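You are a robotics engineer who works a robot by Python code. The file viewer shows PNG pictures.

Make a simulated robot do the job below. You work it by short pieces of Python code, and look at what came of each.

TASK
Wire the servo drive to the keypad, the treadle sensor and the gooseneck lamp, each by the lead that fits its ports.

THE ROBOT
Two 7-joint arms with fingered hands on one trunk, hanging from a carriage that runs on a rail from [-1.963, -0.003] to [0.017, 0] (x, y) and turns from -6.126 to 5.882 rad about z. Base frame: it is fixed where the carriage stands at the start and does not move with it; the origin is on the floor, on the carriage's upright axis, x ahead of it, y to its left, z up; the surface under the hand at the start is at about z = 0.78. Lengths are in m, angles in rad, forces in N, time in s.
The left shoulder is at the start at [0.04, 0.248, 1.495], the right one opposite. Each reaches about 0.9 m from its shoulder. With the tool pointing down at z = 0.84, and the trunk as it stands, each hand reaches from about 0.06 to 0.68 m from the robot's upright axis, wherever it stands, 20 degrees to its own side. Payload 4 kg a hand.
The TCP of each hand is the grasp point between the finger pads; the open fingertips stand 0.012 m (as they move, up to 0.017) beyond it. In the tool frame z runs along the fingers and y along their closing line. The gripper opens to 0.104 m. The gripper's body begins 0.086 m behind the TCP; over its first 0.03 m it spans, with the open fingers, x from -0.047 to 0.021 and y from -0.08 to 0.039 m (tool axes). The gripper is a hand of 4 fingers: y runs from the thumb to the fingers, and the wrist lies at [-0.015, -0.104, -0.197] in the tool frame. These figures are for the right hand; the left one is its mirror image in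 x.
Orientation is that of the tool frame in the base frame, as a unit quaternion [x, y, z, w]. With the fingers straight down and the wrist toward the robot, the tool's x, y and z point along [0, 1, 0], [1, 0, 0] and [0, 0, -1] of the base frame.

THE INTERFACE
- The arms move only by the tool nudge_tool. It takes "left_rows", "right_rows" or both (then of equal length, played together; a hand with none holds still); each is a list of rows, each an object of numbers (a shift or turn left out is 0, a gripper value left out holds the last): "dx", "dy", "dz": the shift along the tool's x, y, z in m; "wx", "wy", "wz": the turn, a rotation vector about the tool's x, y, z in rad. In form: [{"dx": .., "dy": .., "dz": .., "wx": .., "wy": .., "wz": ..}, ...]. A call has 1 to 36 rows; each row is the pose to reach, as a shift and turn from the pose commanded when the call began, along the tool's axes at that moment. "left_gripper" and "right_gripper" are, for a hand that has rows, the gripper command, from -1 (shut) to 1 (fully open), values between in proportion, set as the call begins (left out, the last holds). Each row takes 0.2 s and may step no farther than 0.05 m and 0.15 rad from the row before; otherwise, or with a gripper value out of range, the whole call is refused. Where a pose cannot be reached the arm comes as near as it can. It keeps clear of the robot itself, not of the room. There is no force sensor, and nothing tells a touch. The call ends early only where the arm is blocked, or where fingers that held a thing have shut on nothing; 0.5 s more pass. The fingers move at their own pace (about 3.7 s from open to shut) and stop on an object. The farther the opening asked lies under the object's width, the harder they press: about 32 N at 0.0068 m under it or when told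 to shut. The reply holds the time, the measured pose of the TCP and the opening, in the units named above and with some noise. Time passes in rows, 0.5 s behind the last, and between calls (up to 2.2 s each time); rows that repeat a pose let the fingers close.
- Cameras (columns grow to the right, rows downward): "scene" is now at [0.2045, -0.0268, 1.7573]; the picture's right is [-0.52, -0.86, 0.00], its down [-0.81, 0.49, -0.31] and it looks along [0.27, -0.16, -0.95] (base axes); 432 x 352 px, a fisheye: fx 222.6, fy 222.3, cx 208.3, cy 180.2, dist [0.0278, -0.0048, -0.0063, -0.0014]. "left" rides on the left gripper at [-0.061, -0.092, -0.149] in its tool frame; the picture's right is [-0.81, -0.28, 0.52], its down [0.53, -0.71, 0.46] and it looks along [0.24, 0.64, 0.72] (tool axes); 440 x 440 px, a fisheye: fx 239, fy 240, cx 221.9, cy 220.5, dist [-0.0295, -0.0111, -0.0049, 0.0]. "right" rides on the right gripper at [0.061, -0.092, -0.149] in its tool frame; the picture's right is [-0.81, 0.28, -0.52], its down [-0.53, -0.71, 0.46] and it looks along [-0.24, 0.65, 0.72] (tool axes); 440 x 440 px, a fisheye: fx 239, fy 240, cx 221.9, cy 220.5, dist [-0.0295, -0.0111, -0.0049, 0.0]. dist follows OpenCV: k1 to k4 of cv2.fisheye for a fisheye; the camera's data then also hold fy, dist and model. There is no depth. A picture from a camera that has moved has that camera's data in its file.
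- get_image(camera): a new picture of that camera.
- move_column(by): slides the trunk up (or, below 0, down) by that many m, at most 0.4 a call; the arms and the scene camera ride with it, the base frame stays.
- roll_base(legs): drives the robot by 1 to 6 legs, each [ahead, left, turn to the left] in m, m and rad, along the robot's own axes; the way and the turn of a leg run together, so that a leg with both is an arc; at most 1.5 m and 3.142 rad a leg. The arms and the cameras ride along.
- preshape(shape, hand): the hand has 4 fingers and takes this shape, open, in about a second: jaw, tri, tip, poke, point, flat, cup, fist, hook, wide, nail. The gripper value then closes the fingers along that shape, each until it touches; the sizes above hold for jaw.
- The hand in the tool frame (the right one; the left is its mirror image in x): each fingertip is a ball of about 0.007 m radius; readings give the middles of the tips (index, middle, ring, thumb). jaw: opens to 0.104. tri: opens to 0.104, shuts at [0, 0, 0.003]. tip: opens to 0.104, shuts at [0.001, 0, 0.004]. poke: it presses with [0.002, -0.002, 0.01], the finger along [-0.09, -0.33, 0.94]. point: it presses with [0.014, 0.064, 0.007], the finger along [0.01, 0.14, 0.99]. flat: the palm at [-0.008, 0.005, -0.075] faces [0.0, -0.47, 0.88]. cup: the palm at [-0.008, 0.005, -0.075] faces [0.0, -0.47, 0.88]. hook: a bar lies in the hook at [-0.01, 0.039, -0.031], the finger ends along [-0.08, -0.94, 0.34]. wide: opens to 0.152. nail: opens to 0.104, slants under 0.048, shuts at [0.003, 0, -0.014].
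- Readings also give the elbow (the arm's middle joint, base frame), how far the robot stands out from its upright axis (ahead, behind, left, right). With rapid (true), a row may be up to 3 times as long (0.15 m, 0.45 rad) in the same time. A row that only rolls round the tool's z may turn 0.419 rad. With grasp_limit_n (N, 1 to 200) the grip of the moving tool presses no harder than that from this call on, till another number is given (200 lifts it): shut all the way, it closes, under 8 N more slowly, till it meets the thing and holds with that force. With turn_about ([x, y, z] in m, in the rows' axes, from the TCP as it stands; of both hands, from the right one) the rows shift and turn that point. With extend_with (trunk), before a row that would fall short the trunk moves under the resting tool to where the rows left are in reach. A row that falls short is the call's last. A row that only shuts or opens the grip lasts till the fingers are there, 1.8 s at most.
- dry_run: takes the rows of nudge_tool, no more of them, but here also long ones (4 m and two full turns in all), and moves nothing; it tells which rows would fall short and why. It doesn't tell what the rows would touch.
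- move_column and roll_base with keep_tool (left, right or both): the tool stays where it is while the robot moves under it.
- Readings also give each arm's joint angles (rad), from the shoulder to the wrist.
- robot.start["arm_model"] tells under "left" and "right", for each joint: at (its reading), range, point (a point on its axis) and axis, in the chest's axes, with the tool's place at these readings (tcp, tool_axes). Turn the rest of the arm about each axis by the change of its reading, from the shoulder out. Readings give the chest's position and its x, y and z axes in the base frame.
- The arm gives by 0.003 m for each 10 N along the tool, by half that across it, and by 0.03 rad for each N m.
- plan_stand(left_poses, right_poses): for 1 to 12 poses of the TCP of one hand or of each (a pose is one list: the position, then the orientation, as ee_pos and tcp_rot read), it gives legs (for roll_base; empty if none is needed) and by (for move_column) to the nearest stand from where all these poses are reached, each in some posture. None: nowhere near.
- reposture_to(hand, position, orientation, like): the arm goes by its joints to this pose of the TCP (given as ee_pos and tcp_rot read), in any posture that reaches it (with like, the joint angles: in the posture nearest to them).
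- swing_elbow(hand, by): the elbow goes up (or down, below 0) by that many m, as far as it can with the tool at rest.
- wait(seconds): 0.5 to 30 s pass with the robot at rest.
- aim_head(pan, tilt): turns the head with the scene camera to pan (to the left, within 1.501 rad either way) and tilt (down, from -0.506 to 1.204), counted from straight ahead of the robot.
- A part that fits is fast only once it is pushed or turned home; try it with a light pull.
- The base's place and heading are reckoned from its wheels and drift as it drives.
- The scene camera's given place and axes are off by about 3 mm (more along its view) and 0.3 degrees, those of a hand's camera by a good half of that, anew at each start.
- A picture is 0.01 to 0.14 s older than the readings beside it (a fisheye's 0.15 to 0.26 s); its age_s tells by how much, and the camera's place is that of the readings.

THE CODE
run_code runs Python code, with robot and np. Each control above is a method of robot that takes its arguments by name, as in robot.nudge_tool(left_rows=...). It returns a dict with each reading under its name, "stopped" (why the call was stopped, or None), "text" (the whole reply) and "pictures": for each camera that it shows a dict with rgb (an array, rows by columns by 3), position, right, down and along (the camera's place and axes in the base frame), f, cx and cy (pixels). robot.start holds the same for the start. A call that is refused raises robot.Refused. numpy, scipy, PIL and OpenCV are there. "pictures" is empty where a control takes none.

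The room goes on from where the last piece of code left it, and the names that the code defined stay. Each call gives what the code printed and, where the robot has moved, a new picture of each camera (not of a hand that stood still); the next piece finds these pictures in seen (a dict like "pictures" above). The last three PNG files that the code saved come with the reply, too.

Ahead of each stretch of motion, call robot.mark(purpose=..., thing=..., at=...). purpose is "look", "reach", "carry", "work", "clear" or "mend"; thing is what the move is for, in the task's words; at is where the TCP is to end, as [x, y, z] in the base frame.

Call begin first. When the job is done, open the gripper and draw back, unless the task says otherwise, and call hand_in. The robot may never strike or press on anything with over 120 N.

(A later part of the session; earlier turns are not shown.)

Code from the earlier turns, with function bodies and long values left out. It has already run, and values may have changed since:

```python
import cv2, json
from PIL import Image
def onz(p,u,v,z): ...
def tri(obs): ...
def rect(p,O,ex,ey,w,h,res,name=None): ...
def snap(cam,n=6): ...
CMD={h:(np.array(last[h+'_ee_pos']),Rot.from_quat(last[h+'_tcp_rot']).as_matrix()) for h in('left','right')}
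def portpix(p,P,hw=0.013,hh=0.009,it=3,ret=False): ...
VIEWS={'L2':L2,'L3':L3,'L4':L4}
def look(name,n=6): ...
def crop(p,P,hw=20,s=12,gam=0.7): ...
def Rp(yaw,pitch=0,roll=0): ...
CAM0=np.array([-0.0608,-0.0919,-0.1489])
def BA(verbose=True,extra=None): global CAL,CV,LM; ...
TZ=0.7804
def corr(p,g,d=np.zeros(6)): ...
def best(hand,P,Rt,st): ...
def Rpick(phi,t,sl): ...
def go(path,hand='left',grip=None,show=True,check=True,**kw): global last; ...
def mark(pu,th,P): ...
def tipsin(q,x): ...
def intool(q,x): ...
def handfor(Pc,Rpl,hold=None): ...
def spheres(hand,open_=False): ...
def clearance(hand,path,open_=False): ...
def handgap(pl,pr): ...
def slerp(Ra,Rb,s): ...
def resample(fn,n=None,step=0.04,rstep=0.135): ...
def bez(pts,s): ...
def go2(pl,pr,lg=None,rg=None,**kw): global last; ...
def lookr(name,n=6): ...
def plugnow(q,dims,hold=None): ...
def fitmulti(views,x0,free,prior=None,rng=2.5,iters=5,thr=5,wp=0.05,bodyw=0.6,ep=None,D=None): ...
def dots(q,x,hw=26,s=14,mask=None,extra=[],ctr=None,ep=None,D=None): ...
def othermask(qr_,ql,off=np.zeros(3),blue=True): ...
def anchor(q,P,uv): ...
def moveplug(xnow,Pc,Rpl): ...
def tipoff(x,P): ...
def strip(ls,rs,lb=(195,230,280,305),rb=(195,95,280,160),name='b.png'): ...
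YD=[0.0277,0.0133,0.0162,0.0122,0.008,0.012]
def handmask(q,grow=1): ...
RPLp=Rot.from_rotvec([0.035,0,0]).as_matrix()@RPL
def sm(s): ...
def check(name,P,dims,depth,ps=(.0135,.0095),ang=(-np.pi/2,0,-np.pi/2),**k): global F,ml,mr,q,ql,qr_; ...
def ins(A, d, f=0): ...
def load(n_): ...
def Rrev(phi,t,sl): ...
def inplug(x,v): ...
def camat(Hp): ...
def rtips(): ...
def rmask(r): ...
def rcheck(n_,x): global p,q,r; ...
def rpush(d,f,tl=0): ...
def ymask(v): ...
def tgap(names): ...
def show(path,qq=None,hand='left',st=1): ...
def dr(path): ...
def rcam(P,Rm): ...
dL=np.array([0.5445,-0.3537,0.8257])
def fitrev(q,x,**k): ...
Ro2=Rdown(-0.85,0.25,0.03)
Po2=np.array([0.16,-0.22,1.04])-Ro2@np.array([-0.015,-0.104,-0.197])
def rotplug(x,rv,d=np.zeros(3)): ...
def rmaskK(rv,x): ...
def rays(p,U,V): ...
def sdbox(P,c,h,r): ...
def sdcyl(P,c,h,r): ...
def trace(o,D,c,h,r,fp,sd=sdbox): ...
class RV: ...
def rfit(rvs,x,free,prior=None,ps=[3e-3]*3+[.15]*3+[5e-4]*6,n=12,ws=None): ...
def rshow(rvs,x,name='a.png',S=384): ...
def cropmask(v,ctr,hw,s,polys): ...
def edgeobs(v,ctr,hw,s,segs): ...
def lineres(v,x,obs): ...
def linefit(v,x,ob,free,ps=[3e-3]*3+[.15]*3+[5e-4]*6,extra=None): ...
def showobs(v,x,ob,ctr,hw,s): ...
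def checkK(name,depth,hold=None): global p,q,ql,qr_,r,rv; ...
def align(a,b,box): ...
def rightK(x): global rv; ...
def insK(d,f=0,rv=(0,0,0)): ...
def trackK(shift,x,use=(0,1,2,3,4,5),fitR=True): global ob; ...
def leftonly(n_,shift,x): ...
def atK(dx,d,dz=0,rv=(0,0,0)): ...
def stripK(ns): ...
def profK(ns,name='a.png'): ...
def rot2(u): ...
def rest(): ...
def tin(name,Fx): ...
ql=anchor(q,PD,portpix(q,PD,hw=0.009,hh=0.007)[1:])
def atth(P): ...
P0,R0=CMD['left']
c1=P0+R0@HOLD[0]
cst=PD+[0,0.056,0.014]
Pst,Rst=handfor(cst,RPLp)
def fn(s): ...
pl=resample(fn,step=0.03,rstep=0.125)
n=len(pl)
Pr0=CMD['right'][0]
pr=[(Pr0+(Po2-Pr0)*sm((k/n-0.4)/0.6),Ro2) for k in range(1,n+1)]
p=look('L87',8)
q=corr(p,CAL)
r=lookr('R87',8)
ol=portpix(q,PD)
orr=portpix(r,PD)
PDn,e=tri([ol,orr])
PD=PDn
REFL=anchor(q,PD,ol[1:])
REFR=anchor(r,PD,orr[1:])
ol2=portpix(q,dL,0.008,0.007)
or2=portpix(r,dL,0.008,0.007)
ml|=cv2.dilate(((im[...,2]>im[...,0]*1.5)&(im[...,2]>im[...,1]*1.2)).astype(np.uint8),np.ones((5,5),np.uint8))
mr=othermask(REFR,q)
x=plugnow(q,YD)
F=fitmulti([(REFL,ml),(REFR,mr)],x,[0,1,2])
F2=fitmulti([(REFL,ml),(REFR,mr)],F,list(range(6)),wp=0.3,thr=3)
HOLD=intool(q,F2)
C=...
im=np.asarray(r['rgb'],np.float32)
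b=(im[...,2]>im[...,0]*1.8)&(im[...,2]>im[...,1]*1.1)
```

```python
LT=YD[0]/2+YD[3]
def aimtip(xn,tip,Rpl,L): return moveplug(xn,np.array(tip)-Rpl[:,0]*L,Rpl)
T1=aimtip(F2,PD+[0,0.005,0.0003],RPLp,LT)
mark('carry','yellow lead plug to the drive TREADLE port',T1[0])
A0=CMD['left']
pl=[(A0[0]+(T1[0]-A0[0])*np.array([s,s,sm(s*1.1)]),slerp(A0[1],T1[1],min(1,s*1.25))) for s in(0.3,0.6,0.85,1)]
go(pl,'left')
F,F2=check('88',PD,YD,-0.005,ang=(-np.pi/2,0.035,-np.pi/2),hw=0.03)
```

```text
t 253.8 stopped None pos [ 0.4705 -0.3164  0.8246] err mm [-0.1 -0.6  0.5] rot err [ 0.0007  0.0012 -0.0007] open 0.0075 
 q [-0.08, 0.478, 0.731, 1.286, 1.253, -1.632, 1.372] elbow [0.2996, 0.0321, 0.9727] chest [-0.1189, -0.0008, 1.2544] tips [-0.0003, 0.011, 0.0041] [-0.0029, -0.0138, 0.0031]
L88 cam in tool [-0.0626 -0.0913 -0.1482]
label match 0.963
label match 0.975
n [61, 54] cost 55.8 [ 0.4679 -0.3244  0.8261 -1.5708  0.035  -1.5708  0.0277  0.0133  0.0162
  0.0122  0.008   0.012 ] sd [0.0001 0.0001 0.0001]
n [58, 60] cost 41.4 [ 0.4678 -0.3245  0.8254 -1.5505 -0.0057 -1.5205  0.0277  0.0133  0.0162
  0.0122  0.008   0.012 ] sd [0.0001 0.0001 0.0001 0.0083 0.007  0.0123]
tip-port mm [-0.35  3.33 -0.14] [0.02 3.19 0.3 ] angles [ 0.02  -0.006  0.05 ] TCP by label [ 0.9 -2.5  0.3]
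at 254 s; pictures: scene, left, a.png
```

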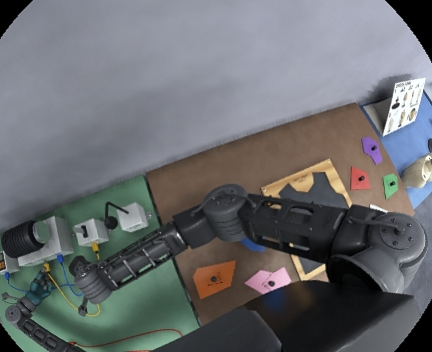

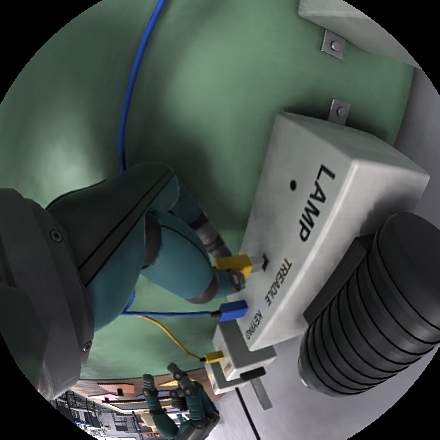

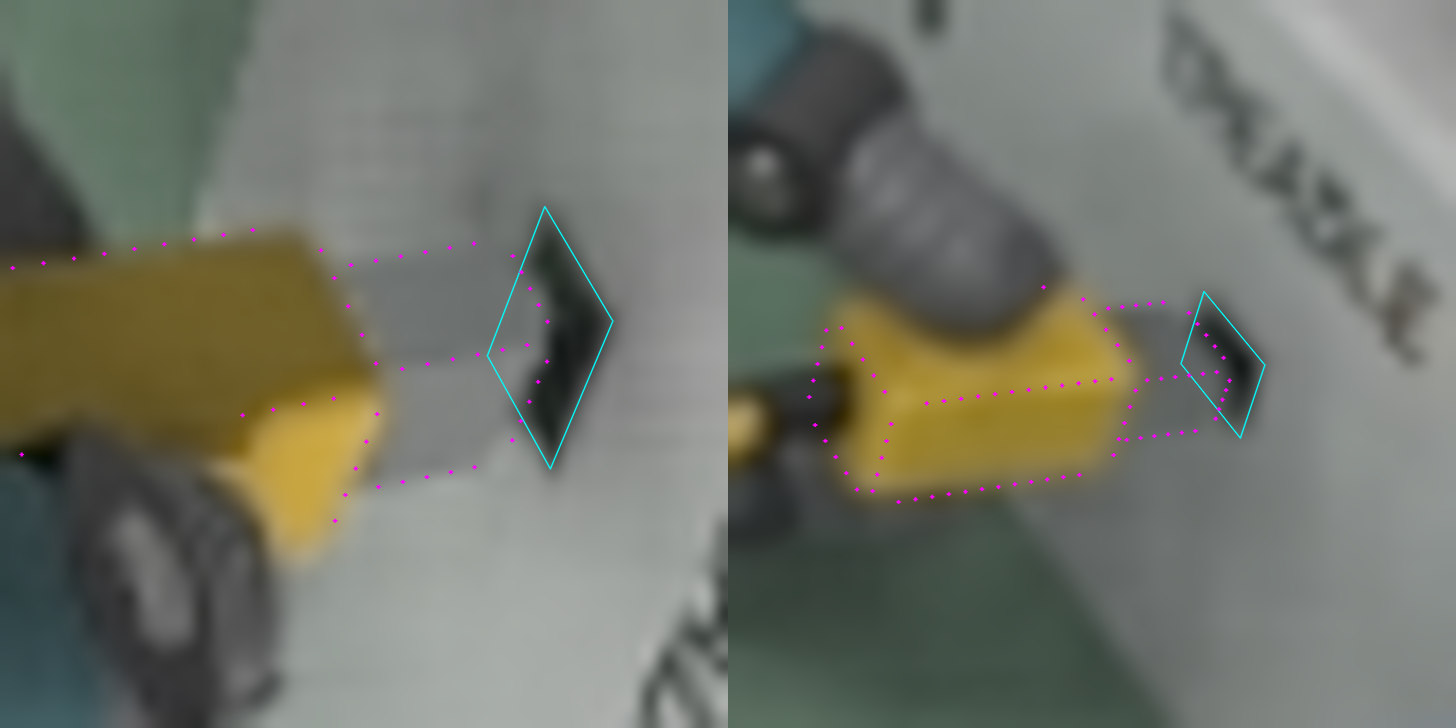

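```python
HOLD=intool(dict(q,T=q['T']+ql['position']-q['position']),F2); F88=F2.copy()
A=(CMD['left'][0]+[0.0001,-0.0032,0],CMD['left'][1])
mark('work','yellow lead plug into the drive TREADLE port',atK(0,12)[0])
go([atK(0,-1),atK(0,1.2),atK(0,3.5)],'left')
F,F2=check('89',PD,YD,0.003,ang=tuple(F88[3:6]),hw=0.03)
strip(['L88','L89'],['R88','R89'])
```

```text
t 254.9 stopped None pos [ 0.4707 -0.3219  0.824 ] err mm [ 0.   0.6 -0.1] rot err [0.0018 0.0007 0.0026] open 0.0075 
 q [-0.065, 0.482, 0.723, 1.276, 1.248, -1.628, 1.375] elbow [0.2992, 0.0236, 0.974] chest [-0.1188, -0.0008, 1.2544] tips [-0.0003, 0.011, 0.0041] [-0.0029, -0.0138, 0.0031]
L89 cam in tool [-0.0626 -0.0914 -0.1487]
label match 0.954
label match 0.924
n [46, 59] cost 46.0 [ 0.4678 -0.3295  0.8253 -1.5505 -0.0057 -1.5205  0.0277  0.0133  0.0162
  0.0122  0.008   0.012 ] sd [0.0001 0.0001 0.0001]
n [47, 56] cost 37.5 [ 0.4682 -0.3293  0.8254 -1.5929  0.0108 -1.4936  0.0277  0.0133  0.0162
  0.0122  0.008   0.012 ] sd [0.0001 0.0001 0.0001 0.0086 0.0077 0.0132]
tip-port mm [ 0.02 -1.76  0.2 ] [-0.61 -1.59 -0.16] angles [-0.022  0.011  0.077] TCP by label [ 1.1 -1.3  0.1]
at 255 s; pictures: scene, left, a.png, b.png
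```

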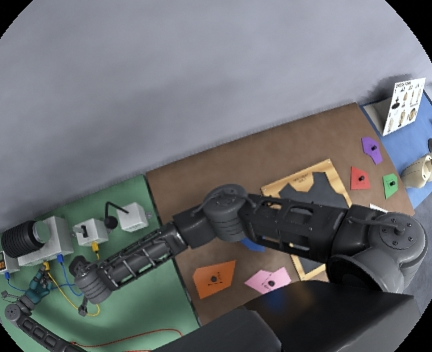

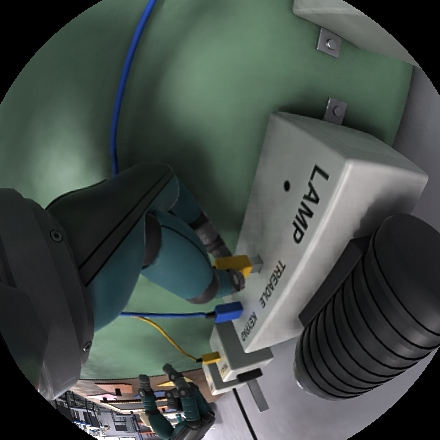

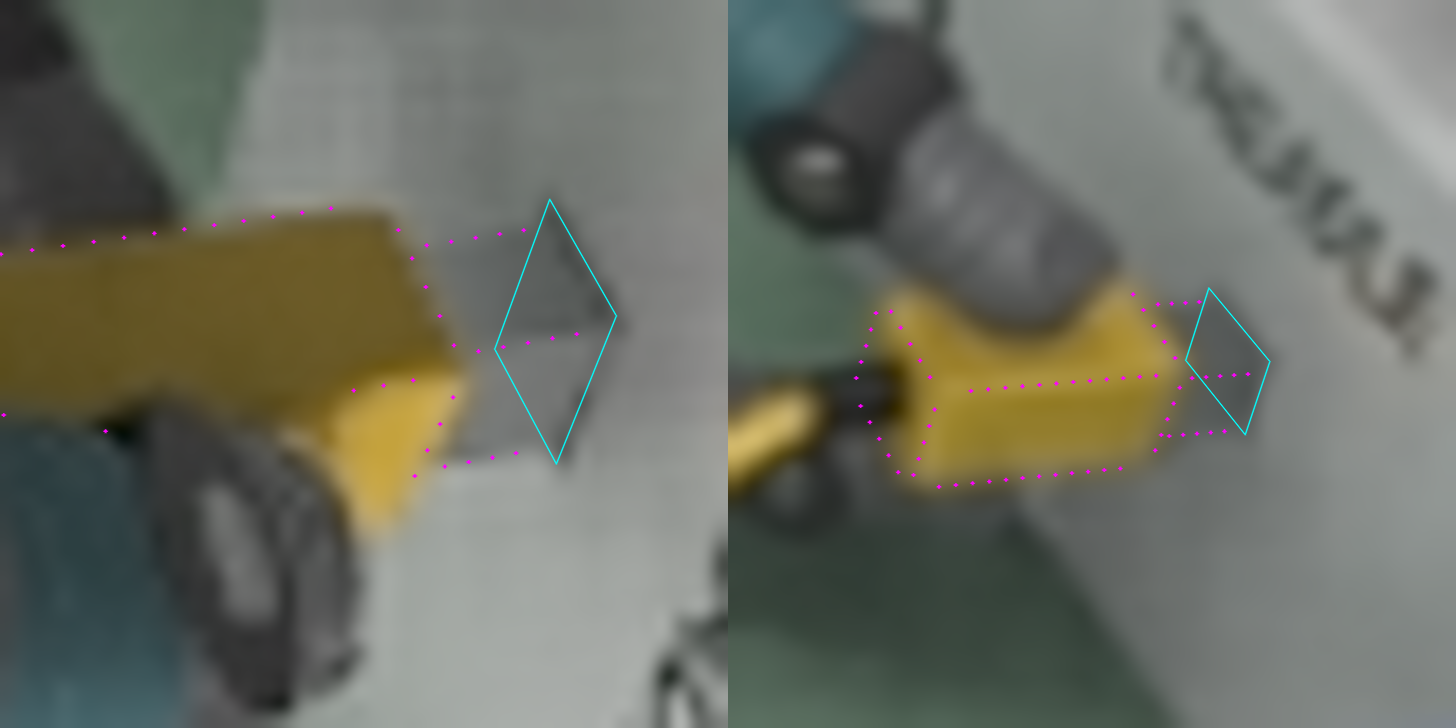

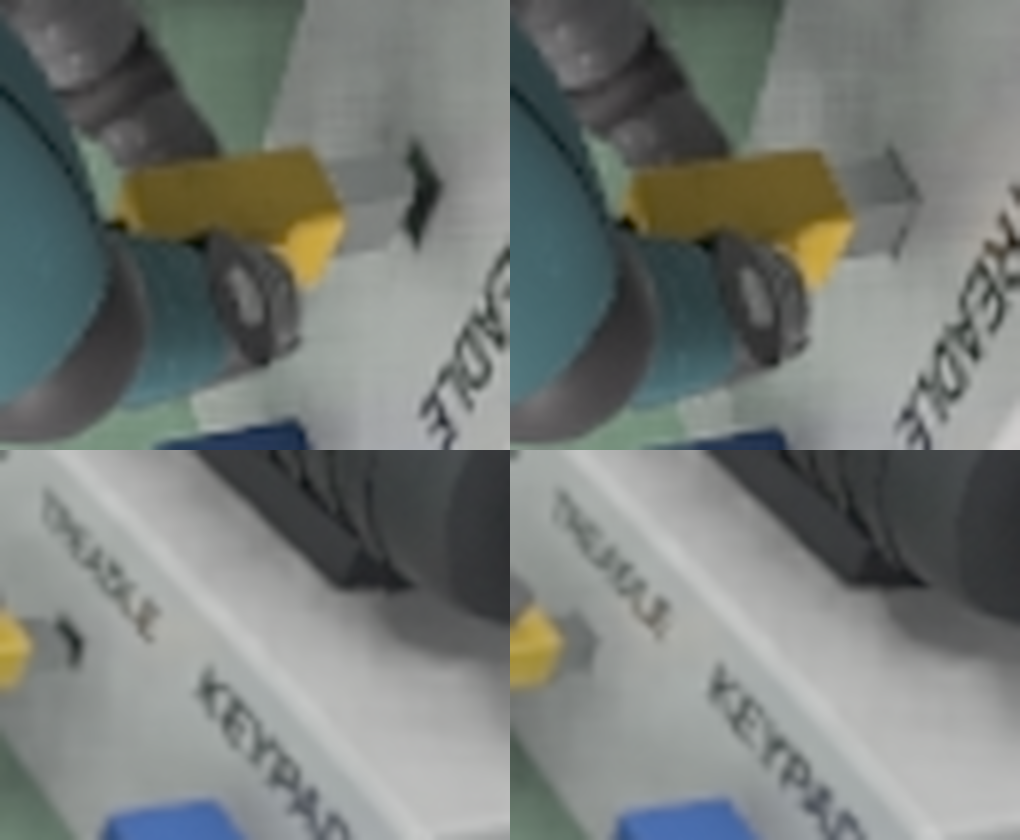

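```python
F89=F2.copy()
go([atK(-0.2,5.5),atK(-0.4,7.5,0.1),atK(-0.6,9,0.2)],'left')
F,F2=check('90',PD,YD,0.0055,ang=tuple(F88[3:6]),hw=0.03)
RB=(160,95,245,160)
strip(['L89','L90'],['R89','R90'],rb=RB)
```

```text
t 255.9 stopped None pos [ 0.4715 -0.3263  0.8248] err mm [1.4 1.7 0.5] rot err [ 0.0033  0.0001 -0.0005] open 0.0093 
 q [-0.054, 0.483, 0.714, 1.271, 1.243, -1.627, 1.381] elbow [0.2979, 0.024, 0.975] chest [-0.1188, -0.0005, 1.2544] tips [-0.0003, 0.011, 0.0041] [-0.0027, -0.0122, 0.0033]
L90 cam in tool [-0.0604 -0.0909 -0.1497]
label match 0.943
label match 0.939
n [42, 56] cost 43.0 [ 0.4688 -0.3316  0.8258 -1.5505 -0.0057 -1.5205  0.0277  0.0133  0.0162
  0.0122  0.008   0.012 ] sd [0.0001 0.0001 0.0001]
n [43, 53] cost 28.4 [ 0.4687 -0.3315  0.8258 -1.5871  0.0073 -1.5519  0.0277  0.0133  0.0162
  0.0122  0.008   0.012 ] sd [0.0001 0.0001 0.0001 0.0093 0.0093 0.0141]
tip-port mm [ 1.04 -3.83  0.65] [ 0.05 -3.81  0.35] angles [-0.016  0.007  0.019] TCP by label [1.8 1.1 0.8]
at 256 s; pictures: scene, left, a.png, b.png
```

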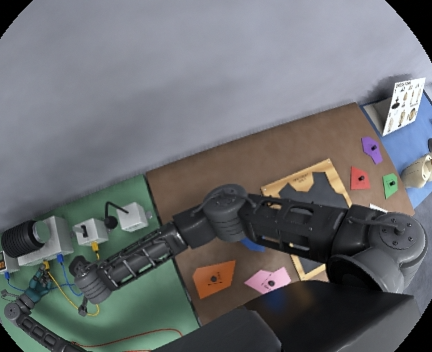

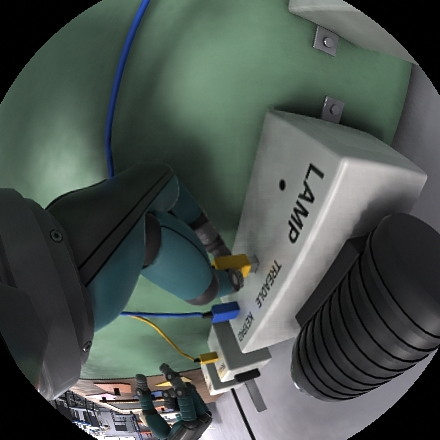

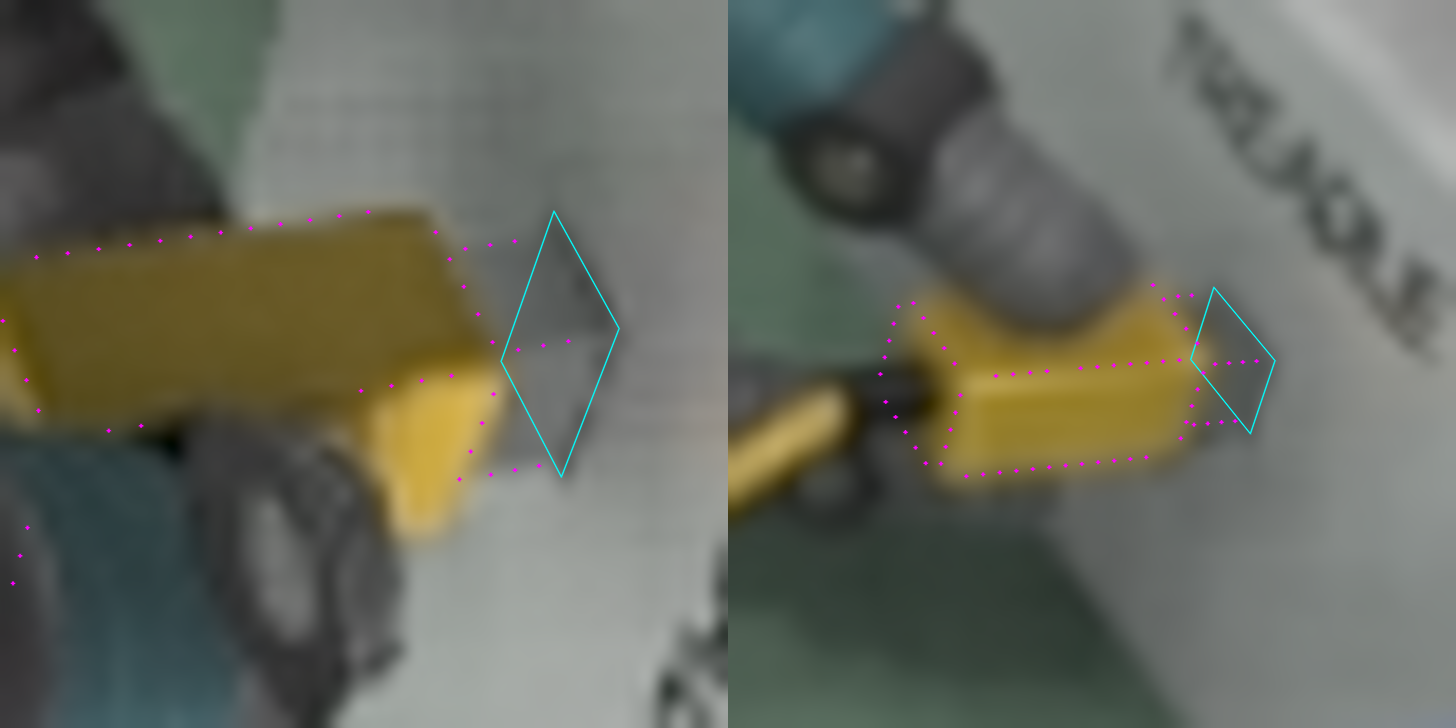

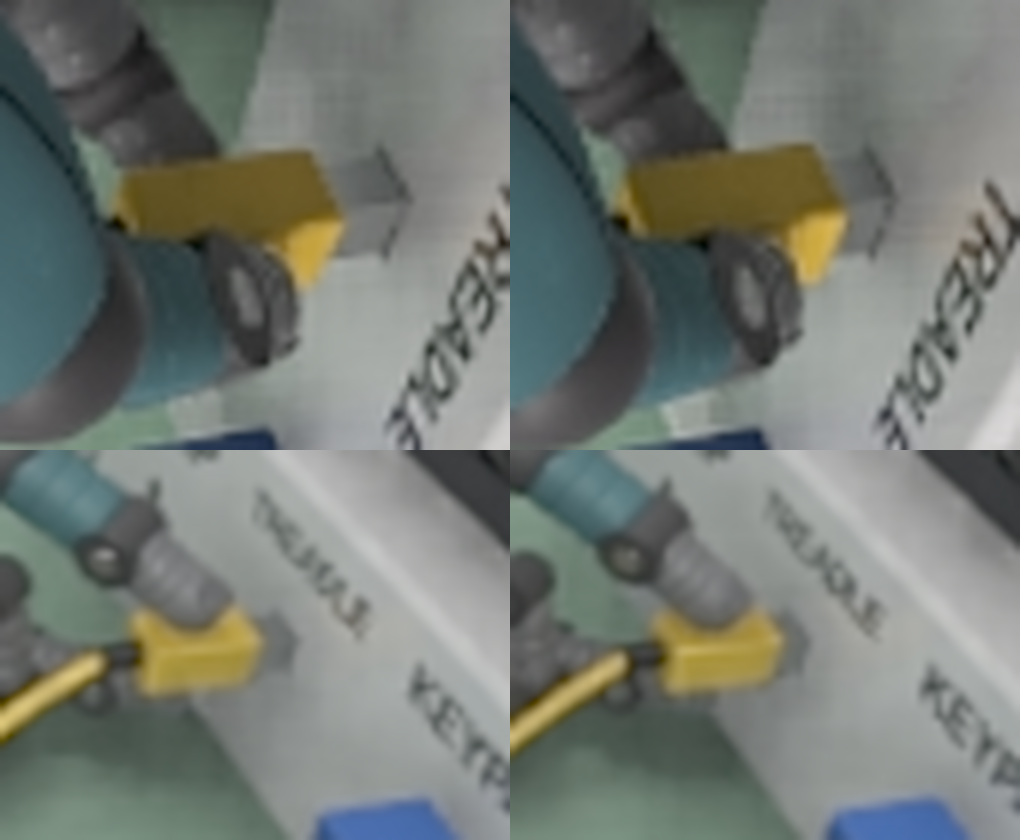

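```python
go([atK(-0.8,10.5,0.3),atK(-1.0,12.5,0.5,(0.005,0,0.04)),atK(-1.2,15,0.7,(0.012,0,-0.04)),atK(-1.3,17,0.9,(0.018,0,0))],'left',grip=-1,grasp_limit_n=20)
F,F2=check('91',PD,YD,0.0075,ang=(-np.pi/2,0,-np.pi/2),hw=0.03)
v=tin('L91',F2)
strip(['L90','L91'],['R90','R91'],rb=RB)
```

```text
t 257.1 stopped None pos [ 0.4704 -0.3303  0.8233] err mm [ 1.   5.7 -1.8] rot err [ 0.0107  0.0017 -0.0015] open 0.0074 
 q [-0.038, 0.494, 0.695, 1.264, 1.227, -1.63, 1.403] elbow [0.3016, 0.0194, 0.9765] chest [-0.1187, 0.0013, 1.2545] tips [-0.0003, 0.011, 0.0041] [-0.0018, -0.0119, 0.0027]
L91 cam in tool [-0.061  -0.0926 -0.1498]
label match 0.884
label match 0.894
Traceback (most recent call last):
  File "code92", line 12, in check
    F=fitmulti([(ql,ml),(qr_,mr)],x,[0,1,2],ep=ep)
  File "code56", line 34, in fitmulti
    img=np.asarray(q['rgb'],np.float32); P,e,ok=ep(x,q['position'],D)
                                                ~~^^^^^^^^^^^^^^^^^^^
  File "code73", line 5, in ep
    Pp,e,ok=edgepts(y,cam,D); return Pp,e,ok&(Pp[:,1]>P[1]+0.0015)
            ~~~~~~~^^^^^^^^^
  File "code56", line 16, in edgepts
    ctr=np.array([[0,0,0],[x[6]/2+x[9]/2,0,0]])[bx]; hf=np.array([x[6:9],x[9:12]])[bx]/2; r=np.array([RB,0.0002])[bx]
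                                                                                            ~~~~~~~~^^^^^^^^^^^^^
ValueError: setting an array element with a sequence. The requested array has an inhomogeneous shape after 1 dimensions. The detected shape was (2,) + inhomogeneous part.
at 257 s; pictures: scene, left
```

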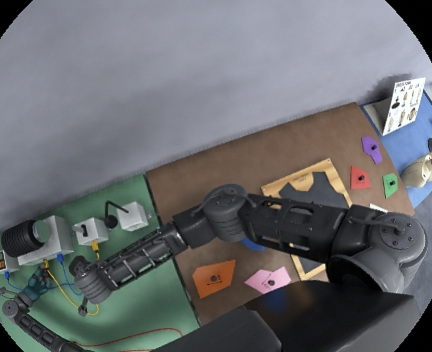

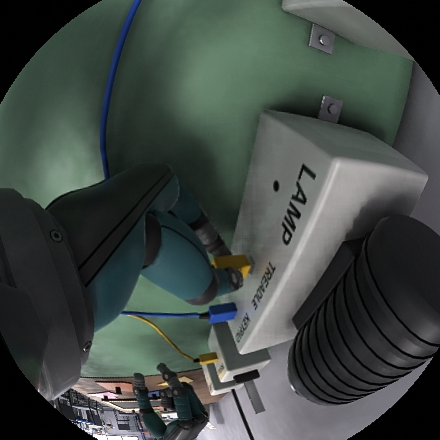

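```python
import linecache,re
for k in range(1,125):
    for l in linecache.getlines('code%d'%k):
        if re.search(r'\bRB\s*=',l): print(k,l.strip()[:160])
RBOX=(160,95,245,160)
strip(['L90','L91'],['R90','R91'],rb=RBOX)
```

```text
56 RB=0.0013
at 257 s; pictures: b.png
```

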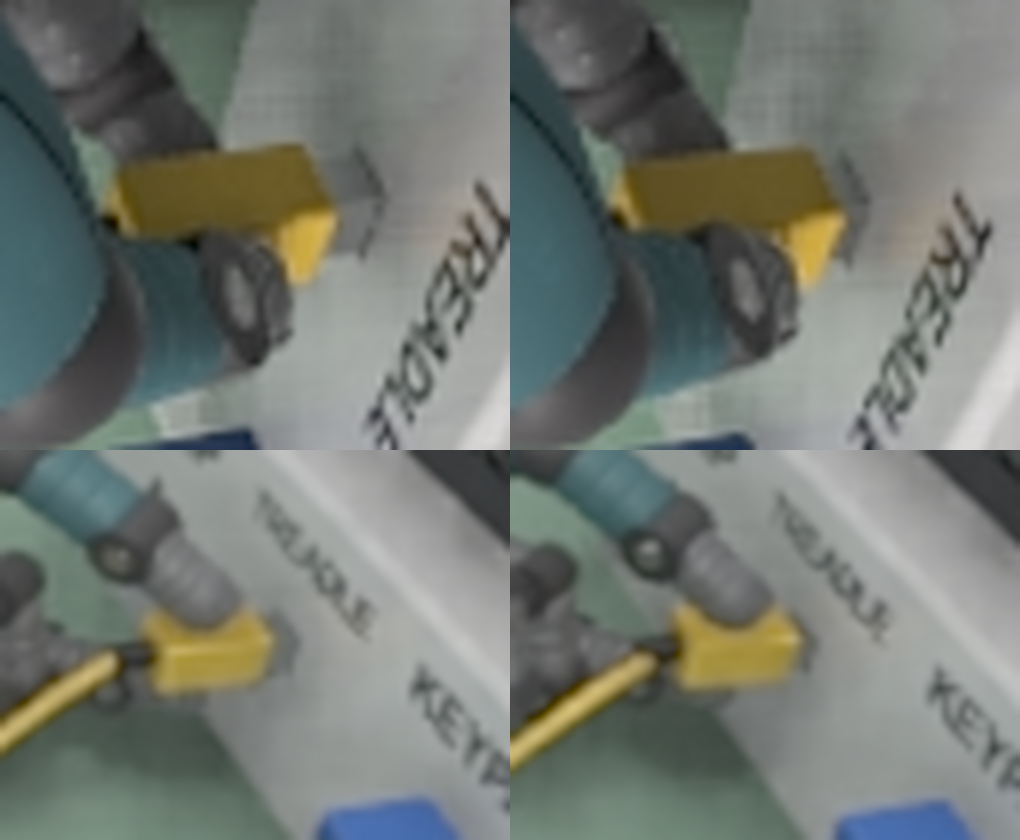

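```python
RB=0.0013
F,F2=check('91',PD,YD,0.008,ang=(-np.pi/2,0,-np.pi/2),hw=0.03)
v=tin('L91',F2)
```

```text
L91 cam in tool [-0.061  -0.0926 -0.1498]
label match 0.884
label match 0.894
n [37, 40] cost 33.7 [ 0.4691 -0.3349  0.8261 -1.5708  0.     -1.5708  0.0277  0.0133  0.0162
  0.0122  0.008   0.012 ] sd [0.0002 0.0001 0.0001]
n [32, 42] cost 21.7 [ 0.4694 -0.3347  0.826  -1.6296  0.0095 -1.5048  0.0277  0.0133  0.0162
  0.0122  0.008   0.012 ] sd [0.0002 0.0001 0.0001 0.0124 0.0127 0.021 ]
tip-port mm [ 0.79 -7.21  0.83] [-0.42 -6.97  0.49] angles [-0.059  0.009  0.066] TCP by label [ 1.8  4.5 -0.4]
label match 0.884
[[-0.3, 12.7, -0.4], [-0.0, -10.3, 0.3]] (array([-0.0012, -0.0017,  0.0034]), array([[-0.6813,  0.0354, -0.7311],
       [-0.0099,  0.9983,  0.0576],
       [ 0.7319,  0.0464, -0.6798]]))
at 257 s; pictures: a.png
```

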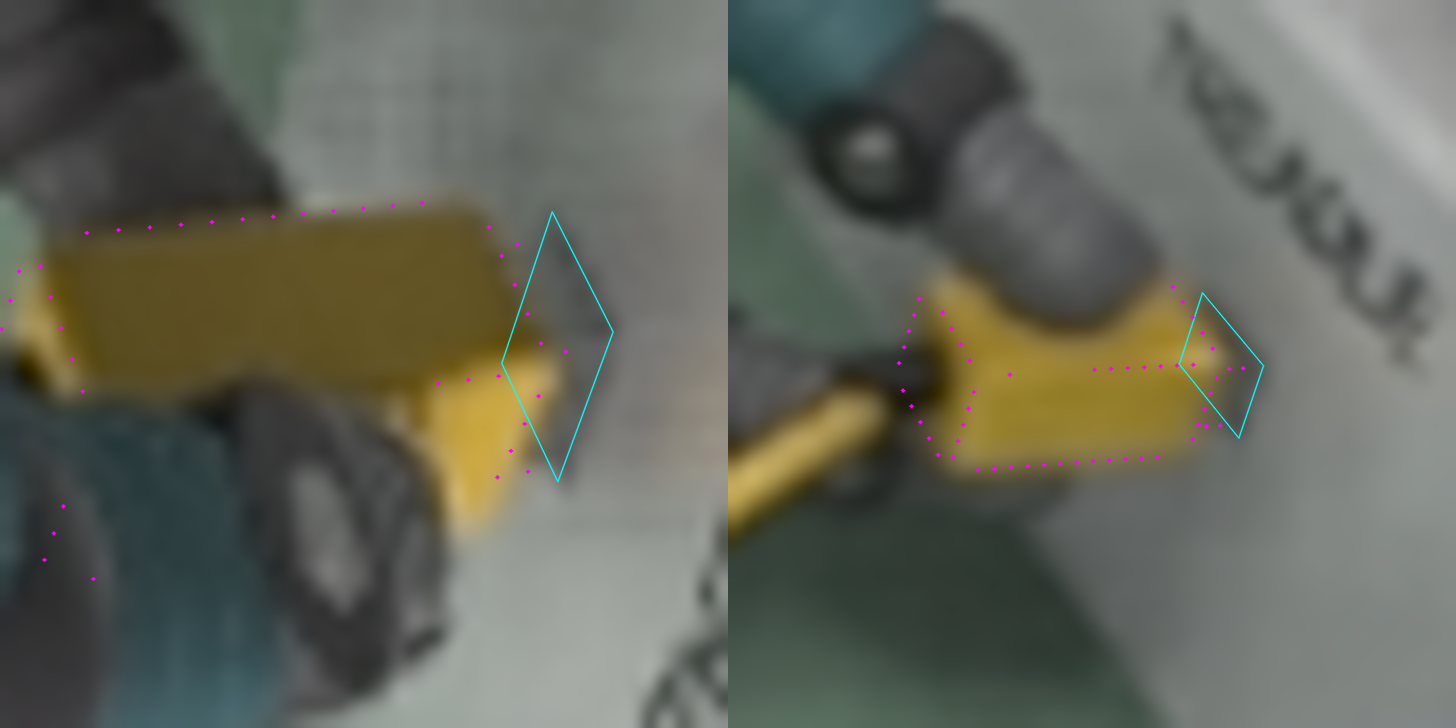

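```python
go([atK(-1.8,19,1.0,(0.022,0,0.05)),atK(-2.1,21,1.1,(0.026,0,0.1)),atK(-2.3,22.5,1.2,(0.03,0,0.0)),atK(-2.4,23.5,1.2,(0.03,0,-0.08)),atK(-2.4,24.5,1.2,(0.03,0,0.02))],'left',grip=-1,grasp_limit_n=23)
F,F2=check('92',PD,YD,0.011,ang=(-np.pi/2,0,-np.pi/2),hw=0.03)
v=tin('L92',F2)
strip(['L91','L92'],['R91','R92'],rb=RBOX)
```

```text
t 258.5 stopped None pos [ 0.4715 -0.3353  0.8252] err mm [ 3.3  8.1 -0.2] rot err [0.0119 0.0003 0.0022] open 0.007 
 q [-0.031, 0.49, 0.684, 1.274, 1.213, -1.614, 1.436] elbow [0.3022, 0.0162, 0.9777] chest [-0.1185, 0.0026, 1.2541] tips [-0.0003, 0.011, 0.0041] [0.0002, -0.012, 0.002]
L92 cam in tool [-0.0626 -0.0907 -0.1482]
label match 0.621
label match 0.871
n [18, 37] cost 21.8 [ 0.4681 -0.3375  0.8252 -1.5708  0.     -1.5708  0.0277  0.0133  0.0162
  0.0122  0.008   0.012 ] sd [0.0002 0.0002 0.0001]
n [22, 37] cost 33.3 [ 0.4686 -0.3388  0.8248 -1.5434 -0.032  -1.4463  0.0277  0.0133  0.0162
  0.0122  0.008   0.012 ] sd [0.0002 0.0002 0.0001 0.0161 0.0168 0.0265]
tip-port mm [-0.21 -9.73 -0.12] [  1.02 -11.03   0.36] angles [ 0.027 -0.032  0.124] TCP by label [ 4.   6.5 -0.7]
label match 0.621
[[0.7, 11.7, 0.8], [0.2, -11.4, 2.0]] (array([ 0.0012, -0.0006,  0.0038]), array([[-0.7296, -0.0396, -0.6827],
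       [-0.0559,  0.9984,  0.0018],
       [ 0.6815,  0.0395, -0.7307]]))
at 258 s; pictures: scene, left, a.png, b.png
```

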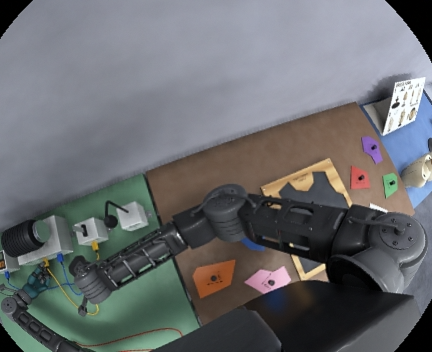

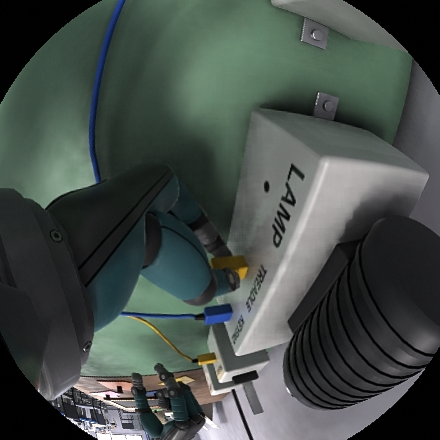

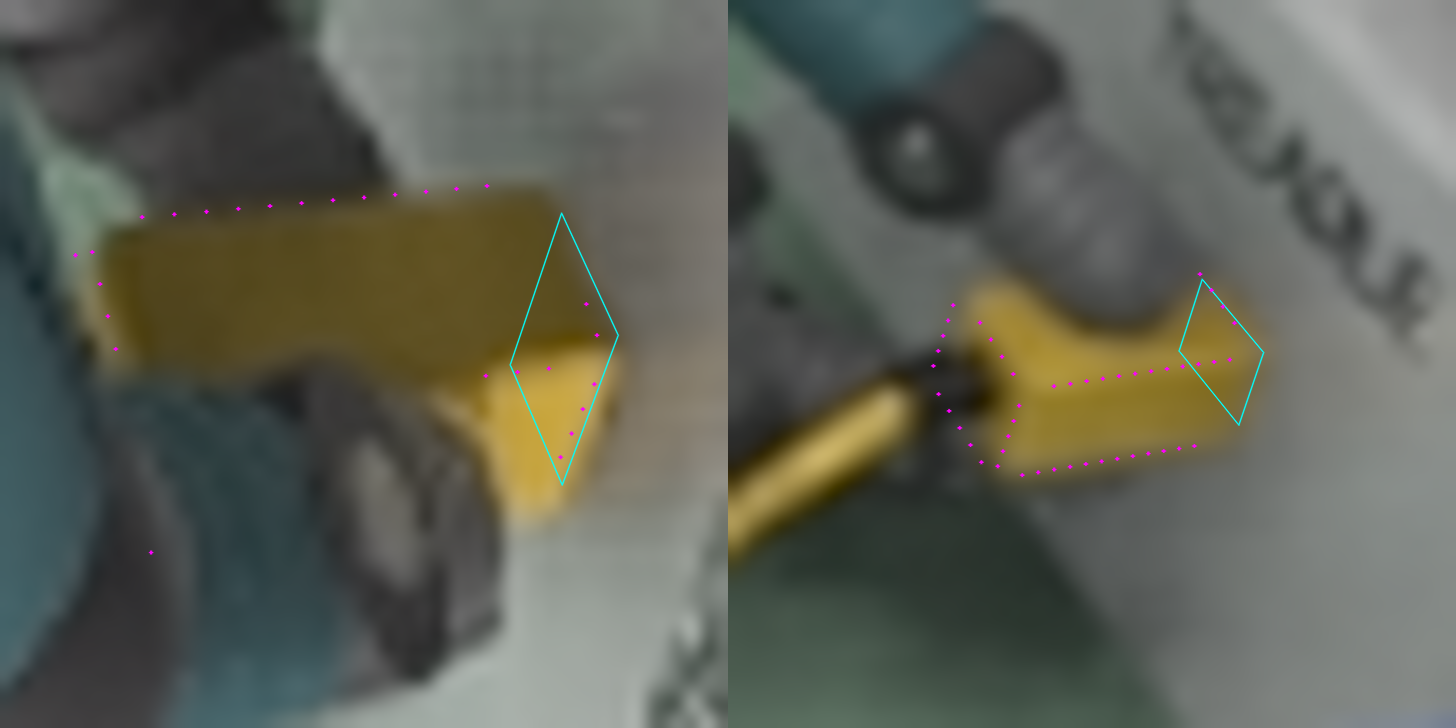

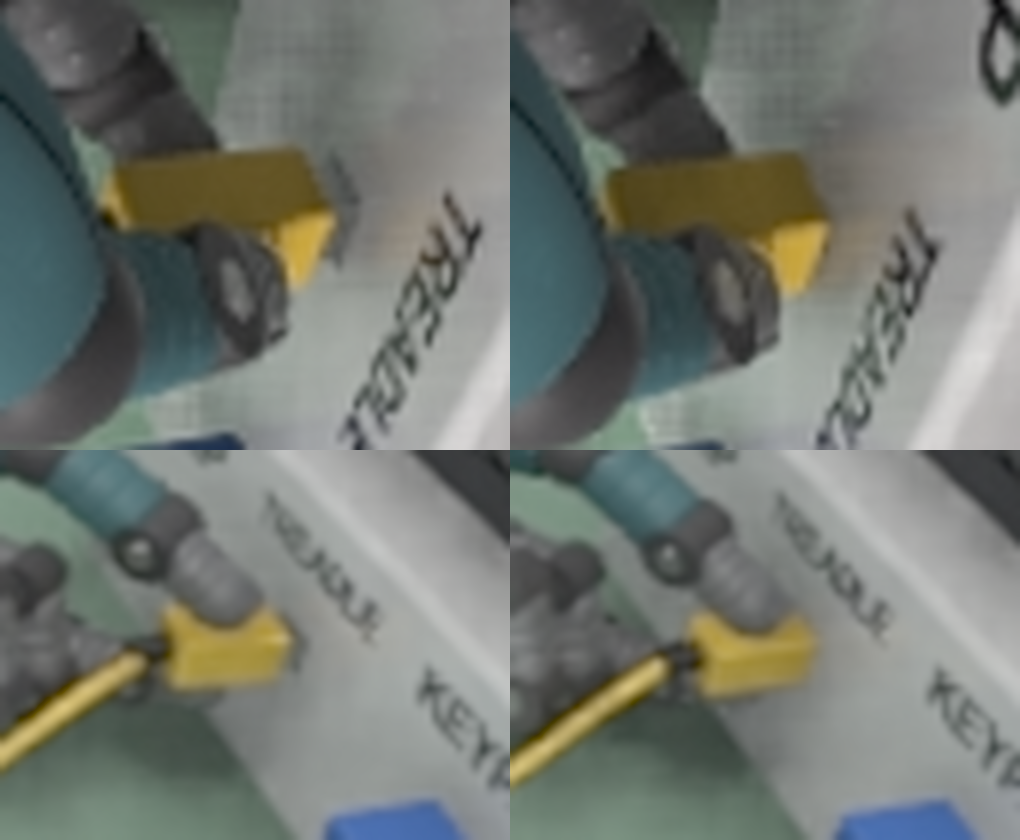

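```python
mark('work','light pull on the yellow plug in the drive',atK(0,11.5)[0])
go([atK(-1.2,20,0.8,(0.02,0,0.01)),atK(0,15.5,0.4,(0.01,0,0)),atK(0.6,11.5,0.2,(0.008,0,0))],'left')
F,F2=check('93',PD,YD,0.012,ang=(-np.pi/2,0,-np.pi/2),hw=0.03)
strip(['L91','L92','L93'],['R91','R92','R93'],rb=RBOX)
```

```text
t 259.4 stopped None pos [ 0.4723 -0.3336  0.8254] err mm [ 1.  -3.1  1.1] rot err [ 0.0053 -0.0012  0.0033] open 0.0061 
 q [-0.044, 0.489, 0.7, 1.265, 1.234, -1.62, 1.393] elbow [0.3024, 0.0153, 0.9752] chest [-0.1188, -0.0004, 1.2535] tips [-0.0016, 0.0114, 0.0046] [-0.0018, -0.012, 0.0028]
L93 cam in tool [-0.0594 -0.0902 -0.1472]
label match 0.896
label match 0.876
n [22, 30] cost 29.7 [ 0.4679 -0.3392  0.825  -1.5708  0.     -1.5708  0.0277  0.0133  0.0162
  0.0122  0.008   0.012 ] sd [0.0002 0.0002 0.0002]
n [23, 39] cost 29.8 [ 0.4682 -0.3392  0.8248 -1.5693 -0.0771 -1.4718  0.0277  0.0133  0.0162
  0.0122  0.008   0.012 ] sd [0.0002 0.0002 0.0001 0.0152 0.0169 0.0296]
tip-port mm [ -0.4  -11.46  -0.25] [ -0.08 -11.43   1.5 ] angles [ 0.001 -0.077  0.099] TCP by label [ 0.1 -4.7  0.1]
at 259 s; pictures: scene, right, left, a.png, b.png
```

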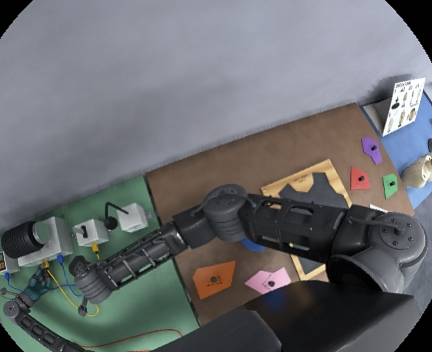

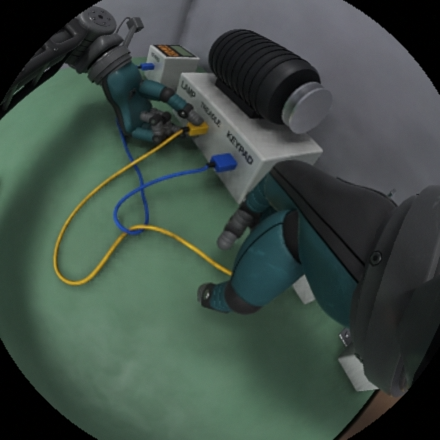

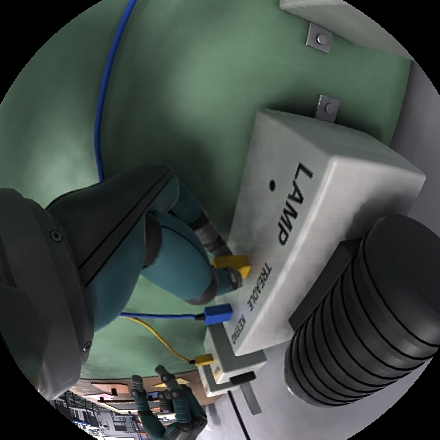

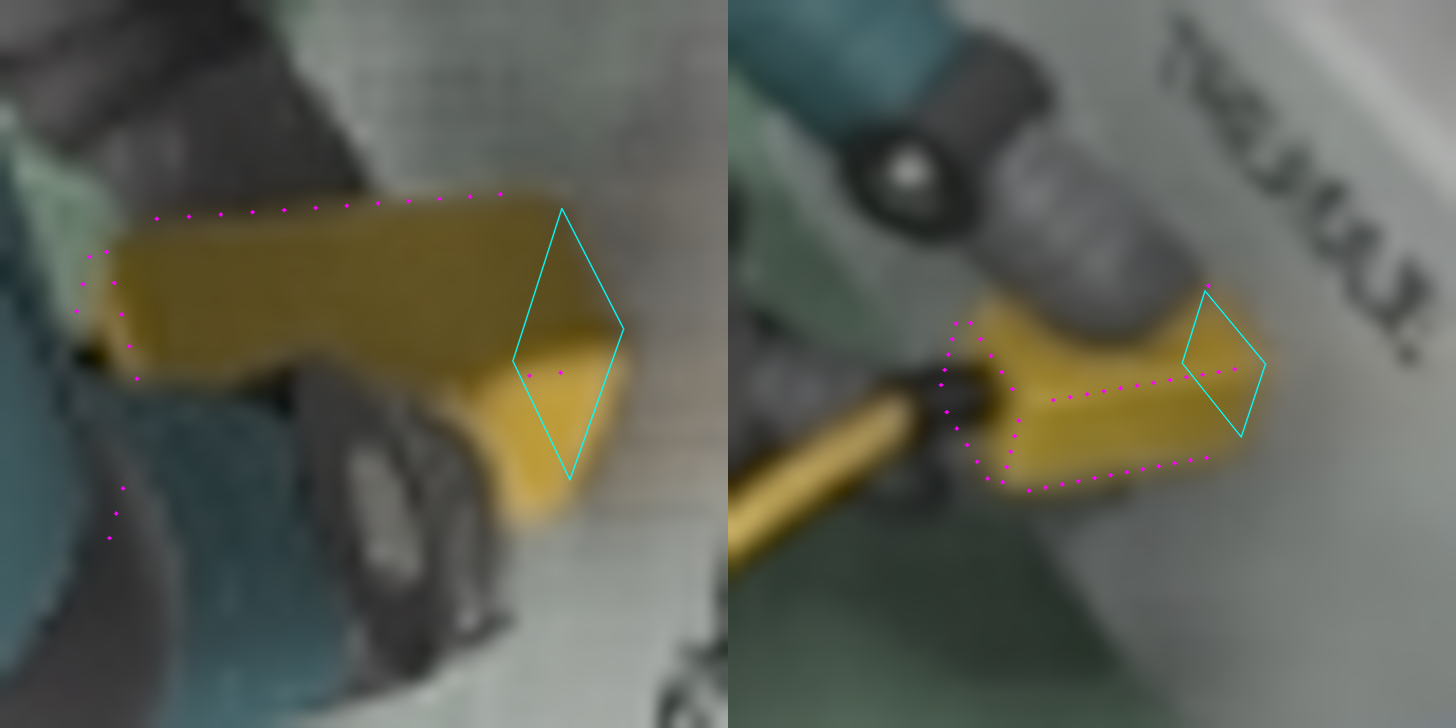

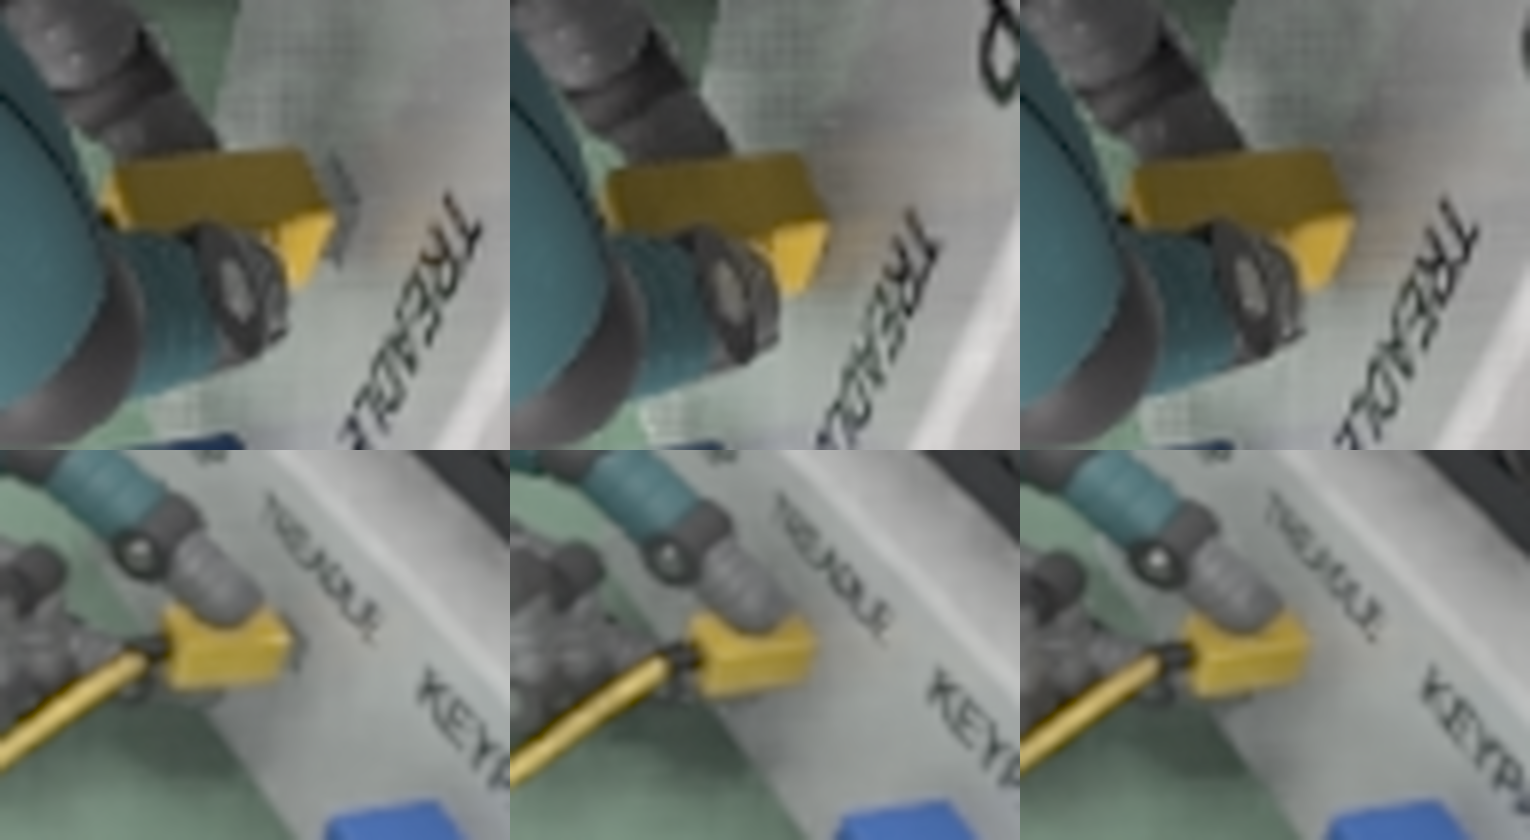

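```python
ps=snap('scene',8)
def redblobs(p):
    im=np.asarray(p['rgb'],np.float32); return (im[...,0]>im[...,1]*1.5)&(im[...,0]>im[...,2]*1.5)
v=corr(VIEWS['L86'],CAL)
ims=[rect(p_,np.array([0.42,0.07,TZ+0.006]),[1,0,0],[0,-1,0],0.16,0.14,0.00025) for p_ in(ps,v)]
Image.fromarray(np.hstack(ims).astype(np.uint8)).save('a.png')
Image.fromarray(rect(ps,np.array([-0.25,0.1,TZ+0.003]),[1,0,0],[0,-1,0],1.05,0.6,0.0008).astype(np.uint8)).save('b.png')
PL=np.array([0.0806,-0.3542,0.8255])
st=(-0.119,-1.405,1.255)
for t_ in(0.6,0.75):
    Rk=Rpick(0,t_,0); print('pick',t_,best('left',np.array([0.512,-0.02,0.79]),Rk,st),best('left',np.array([0.512,0.018,0.79]),Rk,st)[:2])
    H=(np.array([0,-0.001,0.004]),Rk.T@Rp(0))
    for rol in(0.6,0.9,1.2,1.4):
        T_=handfor(PL+[0,0.014,0],Rp(-np.pi/2,0,-rol),H); b=best('left',*T_,st)
        print(rol,b[0],b[1].round(2),b[2].round(2),clearance('left',[T_]),'cam',(T_[0]+T_[1]@CAM0).round(3))
```

```text
pick 0.6 (np.float64(0.23618510056244119), array([-0.4669,  0.0362,  0.659 ,  1.9848, -0.543 , -1.7448,  2.5004]), array([0.1422, 0.1289, 0.9552])) (np.float64(0.2731565233742586), array([-0.6064,  0.0732,  0.6678,  2.0213, -0.4273, -1.7222,  2.5668]))
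0.6 0.1923642823854732 [-0.5   0.06 -0.3   2.32 -0.27 -1.37  2.02] [0.12 0.13 0.96] {'lamp': 0.005, 'neck': 0.026, 'head': 0.006, 'table': 0.03} cam [ 0.096 -0.304  1.009]
0.9 0.20455506606639995 [-0.52  0.06 -0.11  2.31  0.16 -1.33  1.96] [0.13 0.14 0.96] {'lamp': 0.005, 'neck': 0.024, 'head': 0.031, 'table': 0.025} cam [ 0.15  -0.304  0.996]
1.2 0.2877737631174715 [-0.44  0.66 -0.24  2.23  0.7  -0.97  2.38] [0.31 0.12 1.01] {'lamp': 0.005, 'neck': 0.023, 'table': 0.015} cam [ 0.197 -0.304  0.968]
1.4 0.37556035119926845 [-0.5   0.19  0.06  2.14  0.88 -1.22  1.91] [0.17 0.14 0.96] {'lamp': 0.005, 'neck': 0.023, 'lever': 0.046, 'table': 0.008} cam [ 0.223 -0.304  0.942]
pick 0.75 (np.float64(0.26877758030461846), array([-0.5393,  0.0688,  0.5627,  1.9743, -0.6049, -1.705 ,  2.7043]), array([0.147 , 0.1493, 0.9649])) (np.float64(0.24815189109502073), array([-0.6353,  0.0482,  0.6067,  2.0107, -0.555 , -1.6479,  2.7175]))
0.6 0.1958770582174547 [-0.61  0.01 -0.3   2.32 -0.39 -1.16  2.12] [0.1  0.16 0.97] {'lamp': 0.005, 'neck': 0.027, 'head': 0.031, 'table': 0.029} cam [ 0.092 -0.28   1.003]
0.9 0.1919547076234287 [-0.39  0.69 -0.47  2.32  0.09 -1.09  2.77] [0.31 0.11 1.  ] {'lamp': 0.005, 'neck': 0.024, 'head': 0.044, 'table': 0.02} cam [ 0.144 -0.28   0.992]
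1.2 0.25466993314333974 [-0.52  0.6  -0.25  2.26  0.5  -0.88  2.53] [0.29 0.14 1.  ] {'lamp': 0.005, 'neck': 0.023, 'table': 0.012} cam [ 0.191 -0.28   0.966]
1.4 0.3281084876459217 [-0.56  0.53 -0.14  2.19  0.83 -0.82  2.3 ] [0.27 0.15 1.  ] {'lamp': 0.005, 'neck': 0.023, 'table': 0.007} cam [ 0.216 -0.28   0.941]
at 259 s; pictures: a.png, b.png
```

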